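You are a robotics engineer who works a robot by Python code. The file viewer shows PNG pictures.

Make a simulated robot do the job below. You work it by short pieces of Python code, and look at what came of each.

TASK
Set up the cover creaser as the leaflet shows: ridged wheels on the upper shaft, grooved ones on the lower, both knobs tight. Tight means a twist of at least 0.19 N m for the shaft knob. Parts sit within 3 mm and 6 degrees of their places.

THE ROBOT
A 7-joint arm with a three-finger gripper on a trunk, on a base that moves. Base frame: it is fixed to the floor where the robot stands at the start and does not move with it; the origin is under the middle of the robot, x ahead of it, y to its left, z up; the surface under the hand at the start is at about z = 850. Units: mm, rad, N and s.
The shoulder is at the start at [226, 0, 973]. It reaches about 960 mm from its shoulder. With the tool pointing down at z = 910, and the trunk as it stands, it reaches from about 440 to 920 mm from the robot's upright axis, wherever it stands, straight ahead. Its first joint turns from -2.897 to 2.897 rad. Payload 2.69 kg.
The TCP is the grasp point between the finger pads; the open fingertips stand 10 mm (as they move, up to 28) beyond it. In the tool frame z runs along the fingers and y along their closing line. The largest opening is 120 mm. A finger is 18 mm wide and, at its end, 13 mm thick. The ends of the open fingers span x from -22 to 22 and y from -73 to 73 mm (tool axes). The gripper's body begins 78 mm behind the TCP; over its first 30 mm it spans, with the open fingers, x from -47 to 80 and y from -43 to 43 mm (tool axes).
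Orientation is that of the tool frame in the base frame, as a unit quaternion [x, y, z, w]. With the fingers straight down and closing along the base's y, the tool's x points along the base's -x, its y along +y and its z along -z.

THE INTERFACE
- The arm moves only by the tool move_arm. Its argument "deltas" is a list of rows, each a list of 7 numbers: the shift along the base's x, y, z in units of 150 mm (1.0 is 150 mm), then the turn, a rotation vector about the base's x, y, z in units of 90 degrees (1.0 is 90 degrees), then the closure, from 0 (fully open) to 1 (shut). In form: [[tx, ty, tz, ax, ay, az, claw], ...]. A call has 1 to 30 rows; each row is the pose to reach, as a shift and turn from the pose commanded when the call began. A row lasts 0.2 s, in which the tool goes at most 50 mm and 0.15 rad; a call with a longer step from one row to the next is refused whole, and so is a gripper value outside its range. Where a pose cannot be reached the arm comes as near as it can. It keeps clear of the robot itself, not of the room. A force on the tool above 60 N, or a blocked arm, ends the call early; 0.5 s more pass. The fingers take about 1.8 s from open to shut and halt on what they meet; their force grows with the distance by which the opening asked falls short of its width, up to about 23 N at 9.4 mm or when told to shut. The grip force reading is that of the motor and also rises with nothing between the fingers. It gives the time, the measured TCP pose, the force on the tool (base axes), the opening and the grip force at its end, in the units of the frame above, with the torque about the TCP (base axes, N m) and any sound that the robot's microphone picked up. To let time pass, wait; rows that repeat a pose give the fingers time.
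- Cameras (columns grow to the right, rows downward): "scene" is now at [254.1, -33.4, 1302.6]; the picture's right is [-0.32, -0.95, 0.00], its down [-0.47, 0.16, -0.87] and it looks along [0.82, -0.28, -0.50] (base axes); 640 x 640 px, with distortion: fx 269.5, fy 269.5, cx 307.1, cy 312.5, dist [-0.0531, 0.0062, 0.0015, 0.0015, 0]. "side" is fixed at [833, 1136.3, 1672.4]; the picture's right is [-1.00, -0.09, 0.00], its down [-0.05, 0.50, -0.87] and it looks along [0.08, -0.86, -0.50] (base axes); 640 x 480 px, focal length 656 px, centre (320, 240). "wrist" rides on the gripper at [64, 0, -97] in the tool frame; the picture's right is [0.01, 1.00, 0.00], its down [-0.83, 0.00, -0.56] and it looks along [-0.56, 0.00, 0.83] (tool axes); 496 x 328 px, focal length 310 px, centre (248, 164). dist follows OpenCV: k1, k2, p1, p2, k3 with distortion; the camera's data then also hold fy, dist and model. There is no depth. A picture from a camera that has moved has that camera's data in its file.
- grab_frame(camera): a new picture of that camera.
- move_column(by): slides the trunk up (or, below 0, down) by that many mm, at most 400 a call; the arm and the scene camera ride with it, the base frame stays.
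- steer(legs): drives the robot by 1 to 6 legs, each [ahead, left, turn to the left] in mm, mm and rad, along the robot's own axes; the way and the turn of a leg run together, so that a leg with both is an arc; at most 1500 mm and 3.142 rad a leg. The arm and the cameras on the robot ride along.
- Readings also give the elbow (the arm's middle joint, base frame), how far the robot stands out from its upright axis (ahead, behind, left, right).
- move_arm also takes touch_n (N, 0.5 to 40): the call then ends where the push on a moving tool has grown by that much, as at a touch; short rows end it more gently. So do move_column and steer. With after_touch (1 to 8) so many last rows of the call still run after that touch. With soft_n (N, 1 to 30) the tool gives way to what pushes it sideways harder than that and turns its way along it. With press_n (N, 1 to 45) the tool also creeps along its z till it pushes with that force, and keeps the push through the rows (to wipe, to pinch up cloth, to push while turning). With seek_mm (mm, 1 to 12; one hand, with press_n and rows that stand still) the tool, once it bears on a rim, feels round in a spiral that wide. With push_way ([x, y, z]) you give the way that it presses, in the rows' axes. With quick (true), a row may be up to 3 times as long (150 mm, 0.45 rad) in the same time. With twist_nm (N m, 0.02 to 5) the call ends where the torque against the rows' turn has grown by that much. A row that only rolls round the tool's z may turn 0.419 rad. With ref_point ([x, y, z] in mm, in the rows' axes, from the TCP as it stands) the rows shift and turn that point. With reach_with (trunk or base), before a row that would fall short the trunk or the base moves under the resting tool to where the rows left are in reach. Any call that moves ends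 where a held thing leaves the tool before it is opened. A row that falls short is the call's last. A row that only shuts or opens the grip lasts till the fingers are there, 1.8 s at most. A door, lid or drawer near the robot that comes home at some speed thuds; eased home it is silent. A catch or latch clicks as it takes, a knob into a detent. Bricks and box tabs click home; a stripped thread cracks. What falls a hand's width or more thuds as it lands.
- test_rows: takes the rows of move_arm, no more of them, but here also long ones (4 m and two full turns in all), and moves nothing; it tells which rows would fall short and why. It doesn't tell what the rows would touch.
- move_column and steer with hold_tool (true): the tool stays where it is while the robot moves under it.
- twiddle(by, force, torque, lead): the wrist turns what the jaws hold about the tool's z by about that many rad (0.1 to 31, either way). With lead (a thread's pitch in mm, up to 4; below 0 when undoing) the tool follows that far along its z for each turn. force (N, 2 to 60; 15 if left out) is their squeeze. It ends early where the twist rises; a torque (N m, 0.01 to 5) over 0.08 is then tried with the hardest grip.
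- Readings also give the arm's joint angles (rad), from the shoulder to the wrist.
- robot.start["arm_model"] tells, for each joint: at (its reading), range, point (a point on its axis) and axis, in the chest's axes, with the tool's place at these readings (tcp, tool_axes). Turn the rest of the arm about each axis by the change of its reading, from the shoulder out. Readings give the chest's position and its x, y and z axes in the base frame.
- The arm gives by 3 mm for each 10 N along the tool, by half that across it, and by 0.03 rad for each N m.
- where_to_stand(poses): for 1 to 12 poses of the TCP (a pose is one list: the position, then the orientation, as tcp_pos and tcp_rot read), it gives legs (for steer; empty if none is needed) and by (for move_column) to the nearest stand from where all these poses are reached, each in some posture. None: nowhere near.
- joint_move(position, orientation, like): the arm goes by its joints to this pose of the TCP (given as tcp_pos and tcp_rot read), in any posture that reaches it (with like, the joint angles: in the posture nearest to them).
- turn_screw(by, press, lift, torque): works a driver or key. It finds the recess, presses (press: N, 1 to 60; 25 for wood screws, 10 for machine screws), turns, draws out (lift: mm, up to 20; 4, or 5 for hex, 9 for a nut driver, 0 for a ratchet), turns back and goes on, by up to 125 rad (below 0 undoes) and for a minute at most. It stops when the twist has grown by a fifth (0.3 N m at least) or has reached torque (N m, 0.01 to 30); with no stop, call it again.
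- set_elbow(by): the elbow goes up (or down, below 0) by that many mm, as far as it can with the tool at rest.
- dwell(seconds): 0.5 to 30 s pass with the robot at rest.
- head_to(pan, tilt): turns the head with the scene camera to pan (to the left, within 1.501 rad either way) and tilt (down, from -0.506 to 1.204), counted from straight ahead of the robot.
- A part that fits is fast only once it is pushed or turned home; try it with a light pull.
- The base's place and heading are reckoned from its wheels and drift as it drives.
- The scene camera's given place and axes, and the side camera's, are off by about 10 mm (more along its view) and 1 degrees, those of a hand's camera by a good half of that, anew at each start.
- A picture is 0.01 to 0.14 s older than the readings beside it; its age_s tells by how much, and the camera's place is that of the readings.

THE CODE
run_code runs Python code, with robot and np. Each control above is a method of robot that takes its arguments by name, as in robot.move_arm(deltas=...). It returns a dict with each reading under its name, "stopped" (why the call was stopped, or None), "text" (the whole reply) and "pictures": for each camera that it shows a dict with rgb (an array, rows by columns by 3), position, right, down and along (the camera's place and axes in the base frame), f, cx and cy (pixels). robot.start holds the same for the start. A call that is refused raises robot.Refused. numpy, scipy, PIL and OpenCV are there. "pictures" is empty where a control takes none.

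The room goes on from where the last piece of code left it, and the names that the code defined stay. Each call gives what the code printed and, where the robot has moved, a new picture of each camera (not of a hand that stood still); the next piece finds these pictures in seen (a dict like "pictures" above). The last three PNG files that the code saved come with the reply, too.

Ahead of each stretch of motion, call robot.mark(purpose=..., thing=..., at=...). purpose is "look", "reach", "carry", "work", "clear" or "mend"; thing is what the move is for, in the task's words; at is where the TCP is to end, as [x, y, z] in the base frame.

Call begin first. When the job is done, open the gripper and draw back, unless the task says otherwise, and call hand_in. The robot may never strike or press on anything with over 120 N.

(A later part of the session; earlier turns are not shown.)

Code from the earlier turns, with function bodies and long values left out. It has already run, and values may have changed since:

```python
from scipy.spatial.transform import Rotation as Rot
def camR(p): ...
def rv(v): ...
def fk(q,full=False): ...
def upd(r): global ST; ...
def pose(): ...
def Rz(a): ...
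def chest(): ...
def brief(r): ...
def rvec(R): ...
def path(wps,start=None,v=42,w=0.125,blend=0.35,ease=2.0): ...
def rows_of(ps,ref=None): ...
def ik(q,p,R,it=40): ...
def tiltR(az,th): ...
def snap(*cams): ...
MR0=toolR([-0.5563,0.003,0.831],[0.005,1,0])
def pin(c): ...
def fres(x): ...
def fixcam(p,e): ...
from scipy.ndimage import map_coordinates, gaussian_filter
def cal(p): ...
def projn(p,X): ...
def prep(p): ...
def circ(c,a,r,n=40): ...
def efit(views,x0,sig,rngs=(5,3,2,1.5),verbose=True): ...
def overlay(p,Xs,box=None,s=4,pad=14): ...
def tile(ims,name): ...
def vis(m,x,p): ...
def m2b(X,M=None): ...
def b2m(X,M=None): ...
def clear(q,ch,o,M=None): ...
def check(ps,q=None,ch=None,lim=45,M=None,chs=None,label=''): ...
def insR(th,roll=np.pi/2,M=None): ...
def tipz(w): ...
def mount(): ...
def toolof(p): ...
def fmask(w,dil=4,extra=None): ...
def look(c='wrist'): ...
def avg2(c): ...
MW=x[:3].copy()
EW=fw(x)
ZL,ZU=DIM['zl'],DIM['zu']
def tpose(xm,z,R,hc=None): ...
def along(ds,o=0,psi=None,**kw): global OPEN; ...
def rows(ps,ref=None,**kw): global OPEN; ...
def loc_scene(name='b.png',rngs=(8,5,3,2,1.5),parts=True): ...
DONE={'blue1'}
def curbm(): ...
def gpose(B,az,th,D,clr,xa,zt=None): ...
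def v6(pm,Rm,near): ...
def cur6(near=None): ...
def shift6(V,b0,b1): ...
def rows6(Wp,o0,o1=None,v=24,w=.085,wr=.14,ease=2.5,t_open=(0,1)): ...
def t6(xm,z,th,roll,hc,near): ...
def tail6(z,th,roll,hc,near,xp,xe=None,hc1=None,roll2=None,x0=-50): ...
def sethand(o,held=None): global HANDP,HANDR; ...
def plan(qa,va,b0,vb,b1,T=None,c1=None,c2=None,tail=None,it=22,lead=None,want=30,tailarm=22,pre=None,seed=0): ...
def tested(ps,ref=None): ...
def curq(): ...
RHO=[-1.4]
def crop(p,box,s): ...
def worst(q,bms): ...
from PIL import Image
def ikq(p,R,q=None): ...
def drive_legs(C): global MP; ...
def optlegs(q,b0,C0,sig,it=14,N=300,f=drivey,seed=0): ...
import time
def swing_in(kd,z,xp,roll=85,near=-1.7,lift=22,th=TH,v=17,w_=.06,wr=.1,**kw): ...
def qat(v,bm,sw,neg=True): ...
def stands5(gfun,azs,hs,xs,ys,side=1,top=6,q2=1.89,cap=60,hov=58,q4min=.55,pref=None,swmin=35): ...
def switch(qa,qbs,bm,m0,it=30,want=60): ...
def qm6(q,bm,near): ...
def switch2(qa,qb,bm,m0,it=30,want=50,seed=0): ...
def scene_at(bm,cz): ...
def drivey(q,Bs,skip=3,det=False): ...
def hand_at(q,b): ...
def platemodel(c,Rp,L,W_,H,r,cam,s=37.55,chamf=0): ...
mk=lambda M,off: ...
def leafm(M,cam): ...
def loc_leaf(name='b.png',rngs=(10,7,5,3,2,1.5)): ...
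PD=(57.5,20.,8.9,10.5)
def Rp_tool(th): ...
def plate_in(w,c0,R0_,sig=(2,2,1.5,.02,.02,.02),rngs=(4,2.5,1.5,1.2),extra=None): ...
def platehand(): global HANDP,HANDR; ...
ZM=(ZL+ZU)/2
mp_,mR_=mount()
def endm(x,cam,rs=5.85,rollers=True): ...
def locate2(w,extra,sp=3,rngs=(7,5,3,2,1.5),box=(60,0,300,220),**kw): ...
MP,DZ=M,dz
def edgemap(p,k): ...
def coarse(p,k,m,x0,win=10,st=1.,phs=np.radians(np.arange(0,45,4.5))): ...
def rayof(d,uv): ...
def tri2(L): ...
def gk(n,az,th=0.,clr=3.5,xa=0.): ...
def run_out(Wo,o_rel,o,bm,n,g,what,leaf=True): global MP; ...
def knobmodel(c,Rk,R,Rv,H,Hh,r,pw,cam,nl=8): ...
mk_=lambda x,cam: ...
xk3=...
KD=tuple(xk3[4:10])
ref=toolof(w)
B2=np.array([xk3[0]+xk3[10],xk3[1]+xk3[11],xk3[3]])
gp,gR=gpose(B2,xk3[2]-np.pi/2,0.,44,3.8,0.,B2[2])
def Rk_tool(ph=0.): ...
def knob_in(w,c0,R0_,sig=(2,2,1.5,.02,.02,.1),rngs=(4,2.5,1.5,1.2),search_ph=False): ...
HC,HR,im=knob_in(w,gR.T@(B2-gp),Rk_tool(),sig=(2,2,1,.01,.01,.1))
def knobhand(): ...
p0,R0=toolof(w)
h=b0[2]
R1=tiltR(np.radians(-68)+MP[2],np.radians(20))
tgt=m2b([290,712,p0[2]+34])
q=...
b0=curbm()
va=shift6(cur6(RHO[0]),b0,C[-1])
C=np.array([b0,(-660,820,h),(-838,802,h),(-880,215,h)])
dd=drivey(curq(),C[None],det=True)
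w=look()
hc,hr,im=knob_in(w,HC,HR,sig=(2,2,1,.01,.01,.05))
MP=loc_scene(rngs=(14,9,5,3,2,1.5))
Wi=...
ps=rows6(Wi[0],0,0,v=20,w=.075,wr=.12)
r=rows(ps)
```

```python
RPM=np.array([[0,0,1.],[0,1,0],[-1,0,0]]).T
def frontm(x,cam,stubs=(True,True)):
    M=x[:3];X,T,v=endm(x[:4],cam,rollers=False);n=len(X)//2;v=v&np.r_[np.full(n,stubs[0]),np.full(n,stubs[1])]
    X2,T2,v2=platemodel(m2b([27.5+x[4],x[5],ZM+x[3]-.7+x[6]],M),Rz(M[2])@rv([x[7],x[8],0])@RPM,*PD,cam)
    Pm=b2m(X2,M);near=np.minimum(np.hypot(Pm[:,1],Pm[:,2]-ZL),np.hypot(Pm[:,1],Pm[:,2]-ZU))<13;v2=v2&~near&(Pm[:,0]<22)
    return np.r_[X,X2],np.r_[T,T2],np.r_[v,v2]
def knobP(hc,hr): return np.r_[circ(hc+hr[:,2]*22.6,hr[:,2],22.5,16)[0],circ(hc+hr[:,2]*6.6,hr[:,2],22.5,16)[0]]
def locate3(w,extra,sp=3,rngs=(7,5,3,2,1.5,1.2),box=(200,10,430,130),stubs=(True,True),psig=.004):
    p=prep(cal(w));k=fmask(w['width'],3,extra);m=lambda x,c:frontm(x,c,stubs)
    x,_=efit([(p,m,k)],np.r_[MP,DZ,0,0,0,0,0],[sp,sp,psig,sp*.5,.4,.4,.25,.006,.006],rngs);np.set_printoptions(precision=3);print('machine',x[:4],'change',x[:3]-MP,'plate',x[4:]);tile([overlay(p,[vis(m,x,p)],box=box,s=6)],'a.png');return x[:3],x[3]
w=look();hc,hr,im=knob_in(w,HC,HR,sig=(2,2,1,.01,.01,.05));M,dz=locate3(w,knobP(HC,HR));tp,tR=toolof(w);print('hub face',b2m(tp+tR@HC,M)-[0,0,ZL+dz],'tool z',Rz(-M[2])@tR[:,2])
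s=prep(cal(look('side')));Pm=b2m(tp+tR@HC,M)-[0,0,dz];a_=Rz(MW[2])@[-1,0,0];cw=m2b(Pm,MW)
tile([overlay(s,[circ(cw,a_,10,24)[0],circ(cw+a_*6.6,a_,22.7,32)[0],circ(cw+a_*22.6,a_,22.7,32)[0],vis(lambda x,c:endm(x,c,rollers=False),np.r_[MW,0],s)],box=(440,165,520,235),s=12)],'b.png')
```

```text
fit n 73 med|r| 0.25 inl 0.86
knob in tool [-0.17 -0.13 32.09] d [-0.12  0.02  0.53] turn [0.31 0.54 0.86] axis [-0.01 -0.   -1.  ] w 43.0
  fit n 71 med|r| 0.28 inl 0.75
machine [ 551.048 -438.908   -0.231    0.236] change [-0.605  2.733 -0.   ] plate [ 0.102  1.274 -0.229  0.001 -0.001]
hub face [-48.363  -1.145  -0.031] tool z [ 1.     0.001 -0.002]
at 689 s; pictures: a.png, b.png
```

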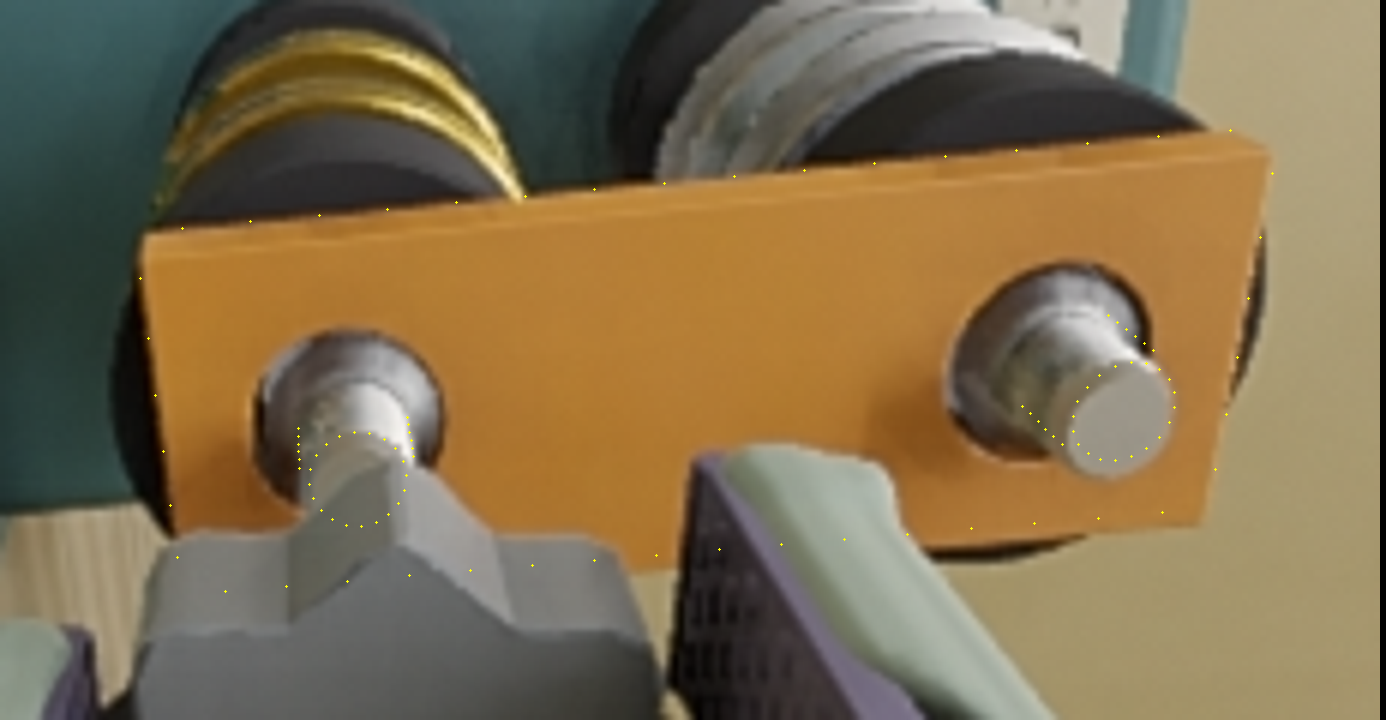

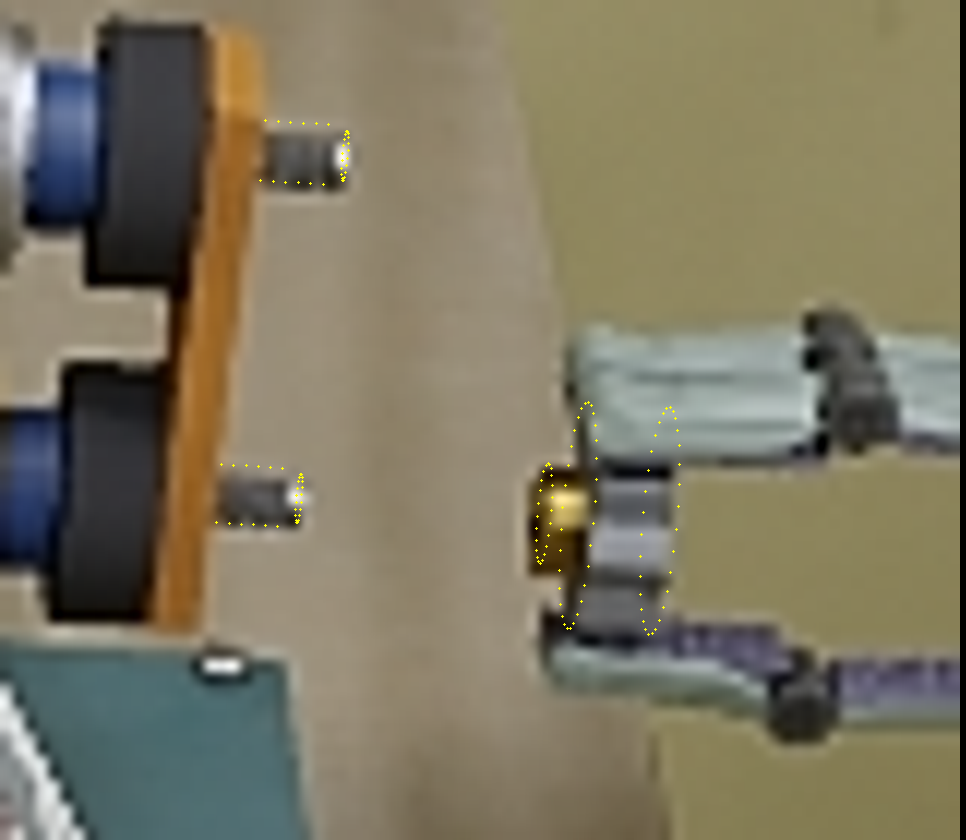

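```python
def frontm(x,cam,stubs=(True,True)):
    M=x[:3];X,T,v=endm(x[:4],cam,rollers=False);n=len(X)//2;v=v&np.r_[np.full(n,stubs[0]),np.full(n,stubs[1])]
    X2,T2,v2=platemodel(m2b([27.5+x[4],x[5],ZM+x[3]-.7+x[6]],M),Rz(M[2])@rv([x[7],x[8],0])@RPM,*PD,cam)
    Pm=b2m(X2,M);near=np.minimum(np.hypot(Pm[:,1],Pm[:,2]-ZL),np.hypot(Pm[:,1],Pm[:,2]-ZU))<13;cm=b2m(cam,M);weak=(Pm[:,0]<22)&(np.sign(Pm[:,1])==np.sign(cm[1]))&(np.abs(Pm[:,1])>18.5)&(abs(cm[1])>22)
    return np.r_[X,X2],np.r_[T,T2],np.r_[v,v2&~(near&(Pm[:,0]>22))&~weak]
MP0=MP.copy();MP=M+np.r_[(Rz(M[2])@[0,-1.,0])[:2],0];DZ=dz
M,dz=locate3(w,knobP(HC,HR),sp=2,rngs=(2.5,2,1.5,1.2));print('hub face',b2m(tp+tR@HC,M)-[0,0,ZL+dz])
```

```text
fit n 133 med|r| 0.30 inl 0.73
machine [ 550.093 -439.847   -0.229    0.079] change [-0.726  0.034  0.003] plate [ 0.341  0.448 -0.042  0.001  0.003]
hub face [-47.648   0.111   0.126]
at 689 s; pictures: a.png
```

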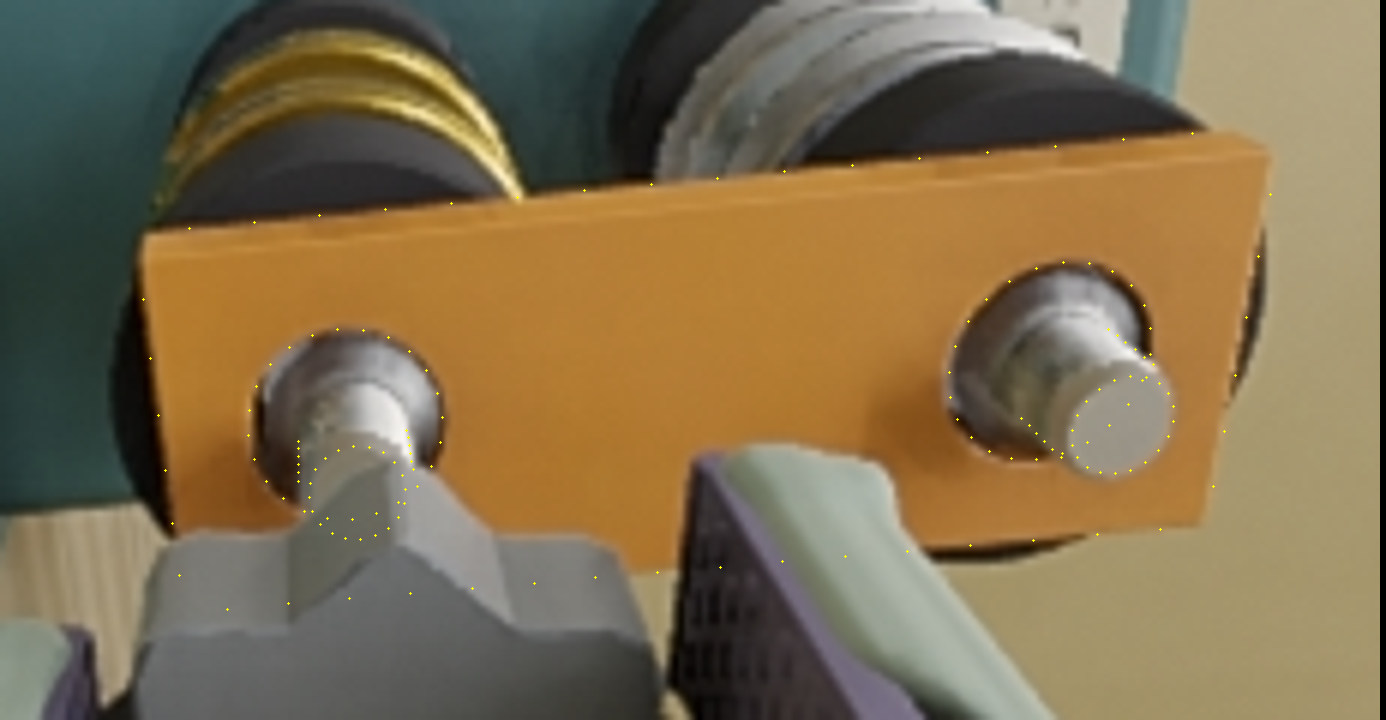

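```python
MP,DZ=M,dz;HC=np.array([-.1,-.13,31.7]);ref=toolof(w)
def RK(roll): return insR(0.,roll)
def roll_of(R): x=Rz(-MP[2])@R[:,0];return np.arctan2(-x[1],x[2])
r0=roll_of(ref[1]);print(np.degrees(r0));dr=-2.35;n=17
u=(1-np.cos(np.linspace(0,np.pi,n+1)[1:]))/2*.25+np.linspace(0,1,n+1)[1:]*.75;x0=b2m(ref[0]+ref[1]@HC)[0]
n=19;t=np.linspace(0,1,n+1)[1:];u=np.interp(t,[0,.1,.9,1],[0,.055,.945,1])
ps=[(tpose(x0+(-6-x0)*a,ZL,RK(r0+dr*a)),RK(r0+dr*a),0) for a in u];print(np.abs(np.diff(u)).max()*2.35);q=check(ps,lim=30);tested(ps,ref)
r=rows(ps,ref);assert not r['stopped'];RHO[0]+=dr
w=look();hc,hr,im=knob_in(w,HC,HR,sig=(2,2,1,.01,.01,.05));M,dz=locate3(w,knobP(HC,HR),sp=1.5,rngs=(3,2,1.5,1.2),box=(120,40,400,260),stubs=(False,True),psig=.001);tp,tR=toolof(w);print('hub face',b2m(tp+tR@HC,M)-[0,0,ZL+dz],'by the old fit',b2m(tp+tR@HC)-[0,0,ZL+DZ],'tool z',Rz(-M[2])@tR[:,2])
Image.fromarray(crop(look('side'),(430,165,520,235),10)).save('b.png')
```

```text
-84.90992975557721
0.13759868421052654
 n 19 err 0.0 q [-0.67  0.9   1.29  2.08  0.38 -1.34 -1.73] margin [2.1  0.44 0.75 0.11 2.48 0.13 1.27] maxstep 0.10 elbow [240. -57. 782.] {}
Traceback (most recent call last):
  File "code289", line 7, in <module>
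    ps=[(tpose(x0+(-6-x0)*a,ZL,RK(r0+dr*a)),RK(r0+dr*a),0) for a in u];print(np.abs(np.diff(u)).max()*2.35);q=check(ps,lim=30);tested(ps,ref)
                                                                                                                               ~~~~~~^^^^^^^^
  File "code92", line 26, in tested
    t=robot.test_rows(deltas=rows_of(ps,ref))['text'];assert t.startswith('every'),t
                                                             ~~~~~~~~~~~~^^^^^^^^^
AssertionError: would fall short: row 16, 17, 18, 19 (row 16: the arm is stretched; short by 4.0 mm and 0.052 rad; the last pose is in reach with the trunk moved by -150.0 mm; with reach_with the robot looks for a place from which the rows are in reach)
at 689 s; pictures: scene, wrist, side
```

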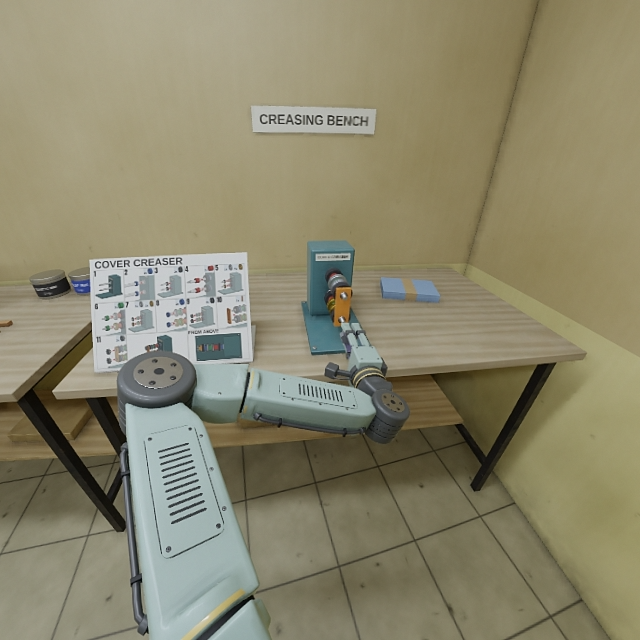

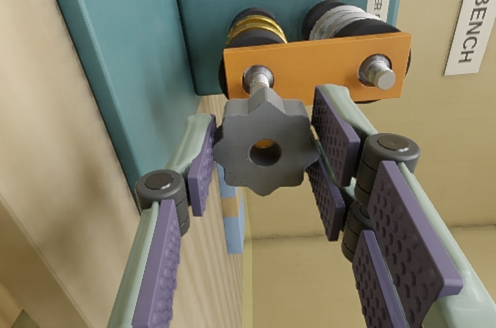

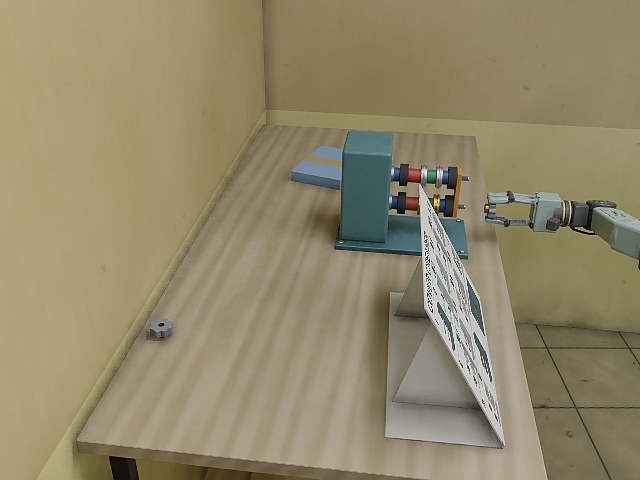

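```python
for dr in(0,-.8,-1.2,-1.5):
    n=max(4,int(np.ceil(abs(dr)/.125)));t=np.linspace(0,1,n+1)[1:]
    ps=[(tpose(x0+(-6-x0)*a,ZL,RK(r0-dr*a*-1)),RK(r0+dr*a),0) for a in t];print(dr,np.degrees(roll_of(ps[-1][1])));q=check(ps,lim=30)
    for fw in(3.0,3.6,4.2,4.6):
        m_=int(np.ceil(fw/.3));p2=[(tpose(1,ZL,RK(r0+dr+fw*a)),RK(r0+dr+fw*a),0) for a in np.linspace(0,1,m_+1)[1:]]
        print('   ',fw,robot.test_rows(deltas=rows_of(ps+p2,ref))['text'][:110])
```

```text
0 -84.90992975557721
 n 4 err 0.1 q [-0.68  1.75  1.82  2.08 -0.01 -1.5  -0.22] margin [2.17 0.41 0.74 0.19 2.85 0.22 2.78] maxstep 0.10 elbow [ 303.  -33. 1052.] {}
    3.0 would fall short: row 4, 5, 6, 7, 8, 9, 10, 11, 12, 13, 14 (row 4: the arm is stretched; short by 21.0 mm and 
    3.6 would fall short: row 4, 5, 6, 7, 8, 9, 10, 11, 12, 13, 14, 15, 16 (row 4: the arm is stretched; short by 21.0
    4.2 would fall short: row 4, 5, 6, 7, 8, 9, 10, 11, 12, 13, 14, 15, 16, 17, 18, 19 (row 4: the arm is stretched; s
    4.6 would fall short: row 4, 5, 6, 7, 8, 9, 10, 11, 12, 13, 14, 15, 16, 17, 18, 19, 20 (row 4: the arm is stretche
-0.8 -130.74655336604306
 n 7 err 0.0 q [-0.73  1.45  1.65  2.08  0.14 -1.48 -0.72] margin [2.13 0.46 0.76 0.15 2.72 0.18 2.28] maxstep 0.07 elbow [300. -16. 952.] {}
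    3.0 would fall short: row 7, 8, 9, 10, 11, 12, 13, 14, 15, 16, 17 (row 7: the arm is stretched; short by 20.0 mm a
    3.6 would fall short: row 7, 8, 9, 10, 11, 12, 13, 14, 15, 16, 17, 18, 19 (row 7: the arm is stretched; short by 2
    4.2 would fall short: row 7, 8, 9, 10, 11, 12, 13, 14, 15, 16, 17, 18, 19, 20, 21, 22 (row 7: the arm is stretched
    4.6 would fall short: row 7, 8, 9, 10, 11, 12, 13, 14, 15, 16, 17, 18, 19, 20, 21, 22, 23 (row 7: the arm is stret
-1.2 -153.664865171276
 n 10 err 0.0 q [-0.73  1.3   1.56  2.08  0.21 -1.46 -0.97] margin [2.11 0.46 0.76 0.14 2.65 0.16 2.03] maxstep 0.08 elbow [291. -18. 903.] {}
    3.0 would fall short: row 9, 10, 11, 12, 13, 14, 15, 16, 17, 18, 19, 20 (row 9: joint 7 at its end (1 is at the sh
    3.6 would fall short: row 9, 10, 11, 12, 13, 14, 15, 16, 17, 18, 19, 20, 21, 22 (row 9: joint 7 at its end (1 is a
    4.2 would fall short: row 9, 10, 11, 12, 13, 14, 15, 16, 17, 18, 19, 20, 21, 22, 23, 24, 25 (row 9: joint 7 at its
    4.6 would fall short: row 9, 10, 11, 12, 13, 14, 15, 16, 17, 18, 19, 20, 21, 22, 23, 24, 25, 26 (row 9: joint 7 at
-1.5 -170.8535990252007
 n 12 err 0.0 q [-0.73  1.19  1.5   2.08  0.26 -1.43 -1.16] margin [2.11 0.46 0.76 0.13 2.6  0.15 1.84] maxstep 0.08 elbow [280. -24. 867.] {}
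    3.0 would fall short: row 11, 12, 13, 14, 15, 16, 17, 18, 19, 20, 21, 22 (row 11: the arm is stretched; short by 9
    3.6 would fall short: row 11, 12, 13, 14, 15, 16, 17, 18, 19, 20, 21, 22, 23, 24 (row 11: the arm is stretched; sh
    4.2 would fall short: row 11, 12, 13, 14, 15, 16, 17, 18, 19, 20, 21, 22, 23, 24, 25, 26, 27 (row 11: the arm is s
    4.6 would fall short: row 11, 12, 13, 14, 15, 16, 17, 18, 19, 20, 21, 22, 23, 24, 25, 26, 27, 28 (row 11: the arm
at 689 s; pictures: scene, wrist, side
```

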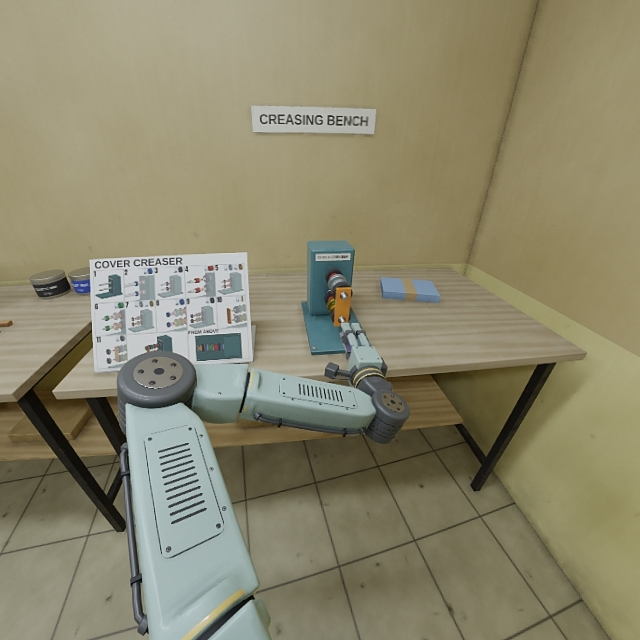

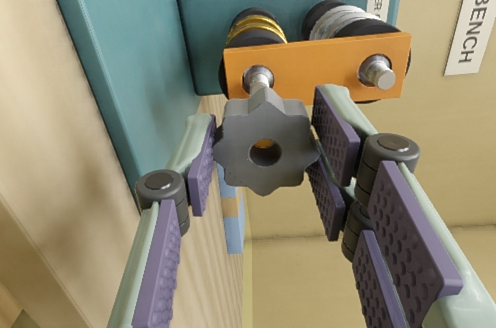

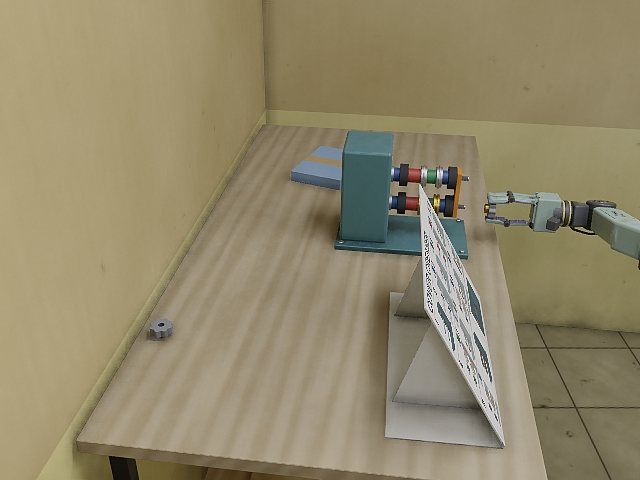

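```python
import inspect
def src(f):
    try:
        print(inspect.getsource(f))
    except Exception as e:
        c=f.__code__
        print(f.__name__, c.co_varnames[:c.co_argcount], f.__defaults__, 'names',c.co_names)
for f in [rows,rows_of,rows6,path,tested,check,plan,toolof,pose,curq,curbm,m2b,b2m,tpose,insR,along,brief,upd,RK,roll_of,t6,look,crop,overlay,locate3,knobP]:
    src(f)
print(pose(), curq(), curbm())
print(x0, ref, MP, DZ, HC, HR)
```

```text
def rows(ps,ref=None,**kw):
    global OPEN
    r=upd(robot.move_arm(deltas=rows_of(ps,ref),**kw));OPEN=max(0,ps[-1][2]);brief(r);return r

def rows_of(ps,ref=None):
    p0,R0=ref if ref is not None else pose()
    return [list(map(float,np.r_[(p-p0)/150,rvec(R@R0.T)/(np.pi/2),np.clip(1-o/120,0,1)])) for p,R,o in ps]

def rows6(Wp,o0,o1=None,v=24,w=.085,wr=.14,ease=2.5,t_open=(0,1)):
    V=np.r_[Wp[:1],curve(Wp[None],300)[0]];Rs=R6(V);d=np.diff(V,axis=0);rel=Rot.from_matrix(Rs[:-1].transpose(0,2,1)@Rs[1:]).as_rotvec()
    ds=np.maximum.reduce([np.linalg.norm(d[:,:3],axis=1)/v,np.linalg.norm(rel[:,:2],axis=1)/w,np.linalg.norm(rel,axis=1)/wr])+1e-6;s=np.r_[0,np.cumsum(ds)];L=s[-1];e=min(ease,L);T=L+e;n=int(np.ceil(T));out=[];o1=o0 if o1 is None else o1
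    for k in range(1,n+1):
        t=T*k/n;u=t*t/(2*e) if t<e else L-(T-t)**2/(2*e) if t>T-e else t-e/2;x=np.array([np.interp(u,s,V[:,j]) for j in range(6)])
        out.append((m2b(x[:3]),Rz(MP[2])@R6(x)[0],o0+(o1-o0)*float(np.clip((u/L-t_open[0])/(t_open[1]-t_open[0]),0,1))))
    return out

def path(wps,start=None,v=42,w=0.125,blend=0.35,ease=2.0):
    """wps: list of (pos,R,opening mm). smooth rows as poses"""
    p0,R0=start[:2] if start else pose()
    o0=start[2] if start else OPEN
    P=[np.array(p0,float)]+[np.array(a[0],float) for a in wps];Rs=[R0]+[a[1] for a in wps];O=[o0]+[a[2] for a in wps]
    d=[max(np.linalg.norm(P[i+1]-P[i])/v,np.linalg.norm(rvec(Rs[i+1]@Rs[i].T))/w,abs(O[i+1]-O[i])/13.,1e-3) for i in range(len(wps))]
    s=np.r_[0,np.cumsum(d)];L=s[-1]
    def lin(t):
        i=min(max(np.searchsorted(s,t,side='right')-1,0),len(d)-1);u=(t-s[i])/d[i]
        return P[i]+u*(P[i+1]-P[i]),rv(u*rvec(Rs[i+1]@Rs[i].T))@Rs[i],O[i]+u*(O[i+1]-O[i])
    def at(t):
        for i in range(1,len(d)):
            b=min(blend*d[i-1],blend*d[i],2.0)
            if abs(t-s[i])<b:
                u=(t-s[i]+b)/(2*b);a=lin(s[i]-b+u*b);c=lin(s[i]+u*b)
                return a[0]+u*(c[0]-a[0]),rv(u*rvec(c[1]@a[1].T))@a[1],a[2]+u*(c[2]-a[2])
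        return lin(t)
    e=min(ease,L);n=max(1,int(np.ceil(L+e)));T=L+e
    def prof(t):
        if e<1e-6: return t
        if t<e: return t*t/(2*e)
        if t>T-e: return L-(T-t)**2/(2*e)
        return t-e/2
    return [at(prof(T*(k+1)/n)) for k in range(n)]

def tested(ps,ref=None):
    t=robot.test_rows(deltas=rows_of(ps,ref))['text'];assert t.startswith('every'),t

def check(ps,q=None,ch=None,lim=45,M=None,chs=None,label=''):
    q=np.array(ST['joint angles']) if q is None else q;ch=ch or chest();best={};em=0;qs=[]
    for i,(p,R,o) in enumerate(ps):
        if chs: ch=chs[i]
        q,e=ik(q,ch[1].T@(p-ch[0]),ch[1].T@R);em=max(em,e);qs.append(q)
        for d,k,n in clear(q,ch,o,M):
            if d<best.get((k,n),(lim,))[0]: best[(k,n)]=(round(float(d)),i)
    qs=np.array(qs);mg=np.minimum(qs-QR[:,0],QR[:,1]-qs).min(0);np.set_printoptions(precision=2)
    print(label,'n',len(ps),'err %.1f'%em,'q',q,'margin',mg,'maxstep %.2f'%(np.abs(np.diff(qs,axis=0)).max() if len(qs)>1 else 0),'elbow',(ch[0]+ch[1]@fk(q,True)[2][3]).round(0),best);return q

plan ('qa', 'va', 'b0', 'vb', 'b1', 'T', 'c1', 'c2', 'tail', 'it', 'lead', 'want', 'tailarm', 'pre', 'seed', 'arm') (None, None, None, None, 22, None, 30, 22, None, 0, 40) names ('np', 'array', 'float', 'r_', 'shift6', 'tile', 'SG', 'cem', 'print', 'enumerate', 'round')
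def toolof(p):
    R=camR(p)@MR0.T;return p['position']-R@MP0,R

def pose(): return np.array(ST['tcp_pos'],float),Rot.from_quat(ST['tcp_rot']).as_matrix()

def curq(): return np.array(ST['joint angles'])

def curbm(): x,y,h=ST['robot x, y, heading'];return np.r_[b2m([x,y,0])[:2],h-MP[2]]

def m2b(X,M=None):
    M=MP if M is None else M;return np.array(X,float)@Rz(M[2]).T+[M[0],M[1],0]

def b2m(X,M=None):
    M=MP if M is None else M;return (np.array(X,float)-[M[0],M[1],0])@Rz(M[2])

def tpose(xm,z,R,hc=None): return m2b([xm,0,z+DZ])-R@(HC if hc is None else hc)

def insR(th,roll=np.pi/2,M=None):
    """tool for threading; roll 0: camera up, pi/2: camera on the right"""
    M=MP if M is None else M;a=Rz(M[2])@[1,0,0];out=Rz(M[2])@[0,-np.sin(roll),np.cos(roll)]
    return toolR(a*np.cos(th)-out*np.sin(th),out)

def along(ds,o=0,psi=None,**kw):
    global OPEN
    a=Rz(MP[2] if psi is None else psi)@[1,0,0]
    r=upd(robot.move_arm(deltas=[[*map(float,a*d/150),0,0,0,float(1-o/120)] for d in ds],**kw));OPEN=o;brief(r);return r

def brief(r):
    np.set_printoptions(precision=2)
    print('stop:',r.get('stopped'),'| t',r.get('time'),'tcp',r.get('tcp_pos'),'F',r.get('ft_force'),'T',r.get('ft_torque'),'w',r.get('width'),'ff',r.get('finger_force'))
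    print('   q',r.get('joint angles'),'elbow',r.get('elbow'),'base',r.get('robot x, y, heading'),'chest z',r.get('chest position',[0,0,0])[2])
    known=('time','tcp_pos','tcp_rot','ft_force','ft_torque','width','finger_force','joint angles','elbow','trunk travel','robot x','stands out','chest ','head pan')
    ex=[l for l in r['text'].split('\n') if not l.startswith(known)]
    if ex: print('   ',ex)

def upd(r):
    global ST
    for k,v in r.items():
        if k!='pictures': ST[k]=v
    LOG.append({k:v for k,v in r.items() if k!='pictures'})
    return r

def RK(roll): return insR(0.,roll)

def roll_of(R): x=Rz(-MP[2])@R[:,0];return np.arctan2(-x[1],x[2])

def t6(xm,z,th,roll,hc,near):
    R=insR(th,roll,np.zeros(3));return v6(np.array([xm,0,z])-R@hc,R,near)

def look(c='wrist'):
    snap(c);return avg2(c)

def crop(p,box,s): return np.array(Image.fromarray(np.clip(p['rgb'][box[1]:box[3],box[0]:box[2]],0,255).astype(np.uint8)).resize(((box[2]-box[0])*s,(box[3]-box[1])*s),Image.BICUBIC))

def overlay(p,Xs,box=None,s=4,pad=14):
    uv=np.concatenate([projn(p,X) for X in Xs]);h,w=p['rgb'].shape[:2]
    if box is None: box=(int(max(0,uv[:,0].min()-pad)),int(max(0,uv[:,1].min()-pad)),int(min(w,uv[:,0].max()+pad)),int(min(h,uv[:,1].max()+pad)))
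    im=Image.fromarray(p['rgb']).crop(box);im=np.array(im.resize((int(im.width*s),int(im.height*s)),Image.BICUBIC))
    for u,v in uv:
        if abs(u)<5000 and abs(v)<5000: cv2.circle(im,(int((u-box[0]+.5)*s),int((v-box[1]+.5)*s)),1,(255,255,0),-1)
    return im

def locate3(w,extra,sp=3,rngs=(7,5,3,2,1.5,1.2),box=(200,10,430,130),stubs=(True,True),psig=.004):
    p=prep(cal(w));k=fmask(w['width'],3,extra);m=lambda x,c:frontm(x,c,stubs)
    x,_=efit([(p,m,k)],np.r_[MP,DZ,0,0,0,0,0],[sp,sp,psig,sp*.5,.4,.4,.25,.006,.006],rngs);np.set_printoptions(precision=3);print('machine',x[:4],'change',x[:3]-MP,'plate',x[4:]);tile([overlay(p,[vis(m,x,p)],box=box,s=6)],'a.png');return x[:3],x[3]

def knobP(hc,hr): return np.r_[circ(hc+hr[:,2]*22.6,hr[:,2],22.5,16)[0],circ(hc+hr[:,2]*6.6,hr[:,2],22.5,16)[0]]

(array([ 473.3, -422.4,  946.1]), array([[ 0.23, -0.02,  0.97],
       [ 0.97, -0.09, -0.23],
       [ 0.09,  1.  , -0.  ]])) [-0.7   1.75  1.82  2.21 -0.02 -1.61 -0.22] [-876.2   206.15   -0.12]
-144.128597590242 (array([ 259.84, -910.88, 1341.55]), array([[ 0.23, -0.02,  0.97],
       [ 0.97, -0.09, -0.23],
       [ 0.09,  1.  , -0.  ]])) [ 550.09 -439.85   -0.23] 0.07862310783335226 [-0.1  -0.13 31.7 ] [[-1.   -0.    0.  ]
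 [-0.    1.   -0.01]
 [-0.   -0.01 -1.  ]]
at 689 s; pictures: none, as the robot has not moved
```

```python
print('MP0',MP0,'MR0',MR0)
w=look('wrist')
print({k:v for k,v in w.items() if k!='rgb'})
p,R=pose();print(R.T@(np.array(w['position'])-p))
ws=robot.start['pictures']['wrist'];Rs=Rot.from_quat(robot.start['tcp_rot']).as_matrix();print(Rs.T@(np.array(ws['position'])-np.array(robot.start['tcp_pos'])))
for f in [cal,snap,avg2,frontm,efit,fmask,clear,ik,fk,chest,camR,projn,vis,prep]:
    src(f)
```

```text
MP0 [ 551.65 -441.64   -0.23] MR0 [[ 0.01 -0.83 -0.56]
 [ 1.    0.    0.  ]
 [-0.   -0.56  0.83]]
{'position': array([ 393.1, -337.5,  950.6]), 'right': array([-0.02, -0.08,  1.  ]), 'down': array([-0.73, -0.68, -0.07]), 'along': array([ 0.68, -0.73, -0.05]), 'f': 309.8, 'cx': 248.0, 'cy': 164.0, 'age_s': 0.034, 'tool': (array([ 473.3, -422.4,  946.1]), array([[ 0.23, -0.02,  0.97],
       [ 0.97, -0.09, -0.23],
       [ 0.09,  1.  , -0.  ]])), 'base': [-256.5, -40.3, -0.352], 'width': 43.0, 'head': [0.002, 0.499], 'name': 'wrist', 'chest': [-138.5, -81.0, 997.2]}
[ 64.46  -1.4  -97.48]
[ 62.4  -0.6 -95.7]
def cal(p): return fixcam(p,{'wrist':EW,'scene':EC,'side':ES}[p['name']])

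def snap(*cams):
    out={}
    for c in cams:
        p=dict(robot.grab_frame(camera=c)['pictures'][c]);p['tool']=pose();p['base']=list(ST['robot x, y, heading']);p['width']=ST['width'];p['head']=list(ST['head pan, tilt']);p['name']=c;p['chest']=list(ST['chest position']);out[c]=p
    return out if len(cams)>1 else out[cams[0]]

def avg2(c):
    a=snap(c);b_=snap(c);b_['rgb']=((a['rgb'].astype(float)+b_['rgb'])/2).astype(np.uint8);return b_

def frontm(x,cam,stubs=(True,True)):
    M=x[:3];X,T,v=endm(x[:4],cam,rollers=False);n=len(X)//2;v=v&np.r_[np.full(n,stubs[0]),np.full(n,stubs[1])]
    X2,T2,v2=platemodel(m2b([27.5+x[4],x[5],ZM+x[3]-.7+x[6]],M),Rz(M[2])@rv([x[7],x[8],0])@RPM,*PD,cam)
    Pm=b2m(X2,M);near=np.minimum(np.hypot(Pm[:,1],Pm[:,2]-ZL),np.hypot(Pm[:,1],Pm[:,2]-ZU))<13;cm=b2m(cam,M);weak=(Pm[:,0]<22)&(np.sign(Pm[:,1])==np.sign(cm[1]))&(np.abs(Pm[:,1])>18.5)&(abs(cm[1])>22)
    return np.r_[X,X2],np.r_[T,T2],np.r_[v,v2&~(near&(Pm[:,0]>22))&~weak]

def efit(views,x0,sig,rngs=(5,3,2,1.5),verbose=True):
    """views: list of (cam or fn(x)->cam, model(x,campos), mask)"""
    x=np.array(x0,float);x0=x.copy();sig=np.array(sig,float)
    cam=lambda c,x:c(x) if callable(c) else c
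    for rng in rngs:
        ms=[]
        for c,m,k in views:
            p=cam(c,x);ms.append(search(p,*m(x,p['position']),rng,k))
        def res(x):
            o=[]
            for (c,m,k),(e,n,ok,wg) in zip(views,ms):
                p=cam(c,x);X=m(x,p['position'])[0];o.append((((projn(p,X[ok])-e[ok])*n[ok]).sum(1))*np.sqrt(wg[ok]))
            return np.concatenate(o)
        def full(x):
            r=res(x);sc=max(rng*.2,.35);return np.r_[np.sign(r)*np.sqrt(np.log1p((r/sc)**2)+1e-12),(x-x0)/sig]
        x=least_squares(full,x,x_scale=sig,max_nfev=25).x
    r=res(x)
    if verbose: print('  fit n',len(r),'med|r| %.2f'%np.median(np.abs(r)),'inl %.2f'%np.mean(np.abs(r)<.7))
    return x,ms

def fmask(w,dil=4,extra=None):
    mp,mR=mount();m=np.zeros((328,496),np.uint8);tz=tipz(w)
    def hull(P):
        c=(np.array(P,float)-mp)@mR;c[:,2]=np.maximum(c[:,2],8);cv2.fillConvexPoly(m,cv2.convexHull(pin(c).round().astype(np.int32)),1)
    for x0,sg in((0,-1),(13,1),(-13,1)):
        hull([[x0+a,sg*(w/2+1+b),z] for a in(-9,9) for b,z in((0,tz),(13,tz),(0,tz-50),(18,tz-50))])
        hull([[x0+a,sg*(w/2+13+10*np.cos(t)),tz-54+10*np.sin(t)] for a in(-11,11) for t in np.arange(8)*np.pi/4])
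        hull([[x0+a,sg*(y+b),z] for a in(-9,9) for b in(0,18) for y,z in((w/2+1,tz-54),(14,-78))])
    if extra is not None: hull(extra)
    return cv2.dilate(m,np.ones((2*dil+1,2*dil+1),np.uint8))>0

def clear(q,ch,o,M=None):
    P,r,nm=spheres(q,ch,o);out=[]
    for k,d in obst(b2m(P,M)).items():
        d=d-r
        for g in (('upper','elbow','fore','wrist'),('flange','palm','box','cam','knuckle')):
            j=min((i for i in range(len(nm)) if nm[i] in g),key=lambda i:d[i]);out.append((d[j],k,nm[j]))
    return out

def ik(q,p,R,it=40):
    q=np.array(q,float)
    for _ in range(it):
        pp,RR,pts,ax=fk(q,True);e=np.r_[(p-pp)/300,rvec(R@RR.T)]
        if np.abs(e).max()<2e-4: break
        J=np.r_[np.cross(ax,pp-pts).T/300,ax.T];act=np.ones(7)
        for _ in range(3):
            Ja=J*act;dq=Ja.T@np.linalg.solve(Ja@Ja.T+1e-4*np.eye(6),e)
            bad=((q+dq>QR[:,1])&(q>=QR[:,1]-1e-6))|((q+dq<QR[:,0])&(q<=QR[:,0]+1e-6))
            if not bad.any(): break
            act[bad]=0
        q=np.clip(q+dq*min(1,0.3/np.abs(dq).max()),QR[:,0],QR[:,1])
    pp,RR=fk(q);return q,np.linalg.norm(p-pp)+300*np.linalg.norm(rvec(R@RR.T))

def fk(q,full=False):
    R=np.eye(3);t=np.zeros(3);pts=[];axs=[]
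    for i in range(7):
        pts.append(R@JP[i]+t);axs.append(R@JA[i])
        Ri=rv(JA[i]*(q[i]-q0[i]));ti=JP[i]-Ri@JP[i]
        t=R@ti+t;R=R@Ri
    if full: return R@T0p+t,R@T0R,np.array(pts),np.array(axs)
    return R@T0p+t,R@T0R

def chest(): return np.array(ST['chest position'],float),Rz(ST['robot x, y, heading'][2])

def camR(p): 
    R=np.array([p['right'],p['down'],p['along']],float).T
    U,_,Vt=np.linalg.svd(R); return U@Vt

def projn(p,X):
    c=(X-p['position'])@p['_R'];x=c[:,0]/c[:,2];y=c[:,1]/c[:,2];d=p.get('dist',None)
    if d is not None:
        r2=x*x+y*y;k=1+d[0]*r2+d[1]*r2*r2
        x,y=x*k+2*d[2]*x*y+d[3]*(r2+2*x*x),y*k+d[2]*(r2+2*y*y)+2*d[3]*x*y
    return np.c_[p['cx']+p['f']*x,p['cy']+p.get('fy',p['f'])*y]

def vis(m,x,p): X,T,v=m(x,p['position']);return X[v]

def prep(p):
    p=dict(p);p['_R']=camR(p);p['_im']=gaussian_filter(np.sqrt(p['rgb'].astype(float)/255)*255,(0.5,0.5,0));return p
at 689 s; pictures: none, as the robot has not moved
```

```python
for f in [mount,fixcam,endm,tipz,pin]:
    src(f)
pics=[]
def walk(o,d=0):
    if isinstance(o,dict):
        if 'rgb' in o and 'tool' in o and o.get('name')=='wrist': pics.append(o)
        elif d<2:
            for v in list(o.values())[:200]: walk(v,d+1)
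    elif isinstance(o,(list,tuple)) and d<2:
        for v in o[:200]: walk(v,d+1)
for k,v in list(globals().items()):
    if not k.startswith('_') and k!='pics': walk(v)
S={}
for p_ in pics:
    if '_R' in p_: continue
    S[tuple(np.round(p_['position'],1))]=p_['tool'][1].T@(np.array(p_['position'])-p_['tool'][0])
A_=np.array(list(S.values()));print(len(A_),np.median(A_,0),A_.mean(0),A_.std(0))
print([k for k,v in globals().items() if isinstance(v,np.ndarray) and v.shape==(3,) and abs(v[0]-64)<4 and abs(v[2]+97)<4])
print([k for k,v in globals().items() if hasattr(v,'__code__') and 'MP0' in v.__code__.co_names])
print(EW)
```

```text
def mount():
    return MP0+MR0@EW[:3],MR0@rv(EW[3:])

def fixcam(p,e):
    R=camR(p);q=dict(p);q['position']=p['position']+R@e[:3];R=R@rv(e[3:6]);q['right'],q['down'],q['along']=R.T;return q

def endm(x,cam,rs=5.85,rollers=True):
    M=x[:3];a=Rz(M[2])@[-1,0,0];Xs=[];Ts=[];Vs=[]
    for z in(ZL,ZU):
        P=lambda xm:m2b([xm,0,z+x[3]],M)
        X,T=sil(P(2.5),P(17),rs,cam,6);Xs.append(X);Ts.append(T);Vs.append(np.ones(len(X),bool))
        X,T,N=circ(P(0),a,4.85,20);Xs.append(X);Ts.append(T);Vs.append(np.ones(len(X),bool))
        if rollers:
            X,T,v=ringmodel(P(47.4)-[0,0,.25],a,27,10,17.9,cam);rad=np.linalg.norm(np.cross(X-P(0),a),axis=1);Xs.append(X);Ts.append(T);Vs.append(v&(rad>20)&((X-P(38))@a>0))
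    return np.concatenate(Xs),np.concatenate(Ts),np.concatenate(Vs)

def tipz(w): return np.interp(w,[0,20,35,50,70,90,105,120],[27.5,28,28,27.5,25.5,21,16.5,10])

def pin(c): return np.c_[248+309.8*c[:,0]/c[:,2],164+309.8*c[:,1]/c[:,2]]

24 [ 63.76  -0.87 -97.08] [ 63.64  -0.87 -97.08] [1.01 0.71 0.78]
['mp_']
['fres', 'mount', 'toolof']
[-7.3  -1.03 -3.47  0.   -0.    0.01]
at 689 s; pictures: none, as the robot has not moved
```

```python
print(mp_, mp_-MR0@EW[:3])
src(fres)
np.set_printoptions(precision=3)
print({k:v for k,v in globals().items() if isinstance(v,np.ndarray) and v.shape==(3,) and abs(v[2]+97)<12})
print({k:v for k,v in robot.start.items() if k not in('pictures','arm_model','text')}.keys())
print(robot.start['text'][:3000])
```

```text
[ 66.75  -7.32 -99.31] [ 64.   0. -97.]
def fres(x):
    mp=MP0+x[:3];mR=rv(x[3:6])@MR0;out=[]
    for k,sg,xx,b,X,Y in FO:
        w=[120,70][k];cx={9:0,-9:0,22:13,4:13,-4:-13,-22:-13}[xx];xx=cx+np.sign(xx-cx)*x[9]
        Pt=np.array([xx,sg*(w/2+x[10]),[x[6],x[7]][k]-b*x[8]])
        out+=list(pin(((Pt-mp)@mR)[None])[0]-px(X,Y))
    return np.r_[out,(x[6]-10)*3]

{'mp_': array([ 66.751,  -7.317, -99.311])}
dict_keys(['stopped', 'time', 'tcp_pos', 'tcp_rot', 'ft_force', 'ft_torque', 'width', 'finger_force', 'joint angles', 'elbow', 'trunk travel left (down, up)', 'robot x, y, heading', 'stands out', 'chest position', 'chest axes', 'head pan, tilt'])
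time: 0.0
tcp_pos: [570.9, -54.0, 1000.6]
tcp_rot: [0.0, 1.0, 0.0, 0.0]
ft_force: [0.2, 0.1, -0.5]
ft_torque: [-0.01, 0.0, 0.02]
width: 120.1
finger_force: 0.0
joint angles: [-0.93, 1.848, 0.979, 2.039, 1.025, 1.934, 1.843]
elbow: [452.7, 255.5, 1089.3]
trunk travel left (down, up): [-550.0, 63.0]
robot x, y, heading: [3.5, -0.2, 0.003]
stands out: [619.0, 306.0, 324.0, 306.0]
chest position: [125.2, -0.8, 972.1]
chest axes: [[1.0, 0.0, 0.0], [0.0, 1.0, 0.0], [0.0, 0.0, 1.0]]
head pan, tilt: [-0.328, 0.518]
at 689 s; pictures: none, as the robot has not moved
```

```python
MP0=np.array([64.,0,-97])
w=look('wrist');ref=toolof(w);print(ref[0],pose()[0])
M1,dz1=locate3(w,knobP(HC,HR),sp=2,rngs=(3,2,1.5,1.2))
hub=ref[0]+ref[1]@HC
print('hub (old MP)',b2m(hub)-[0,0,ZL+DZ],'(new)',b2m(hub,M1)-[0,0,ZL+dz1])
print('knob axis in machine',Rz(-M1[2])@ref[1]@HR[:,2])
Image.fromarray(w['rgb']).resize((992,656),Image.BICUBIC).save('b.png')
Image.fromarray(crop(look('side'),(380,125,560,255),6)).save('c.png')
```

```text
[ 472.99  -421.69   944.721] [ 473.3 -422.4  946.1]
  fit n 101 med|r| 0.23 inl 0.77
machine [ 550.212 -439.872   -0.227    0.133] change [ 0.119 -0.025  0.002] plate [ 0.238  0.387 -0.123  0.001  0.003]
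hub (old MP) [-47.512   0.063   0.146] (new) [-47.633   0.168   0.091]
knob axis in machine [-1.     0.004 -0.003]
at 689 s; pictures: a.png, b.png, c.png
```

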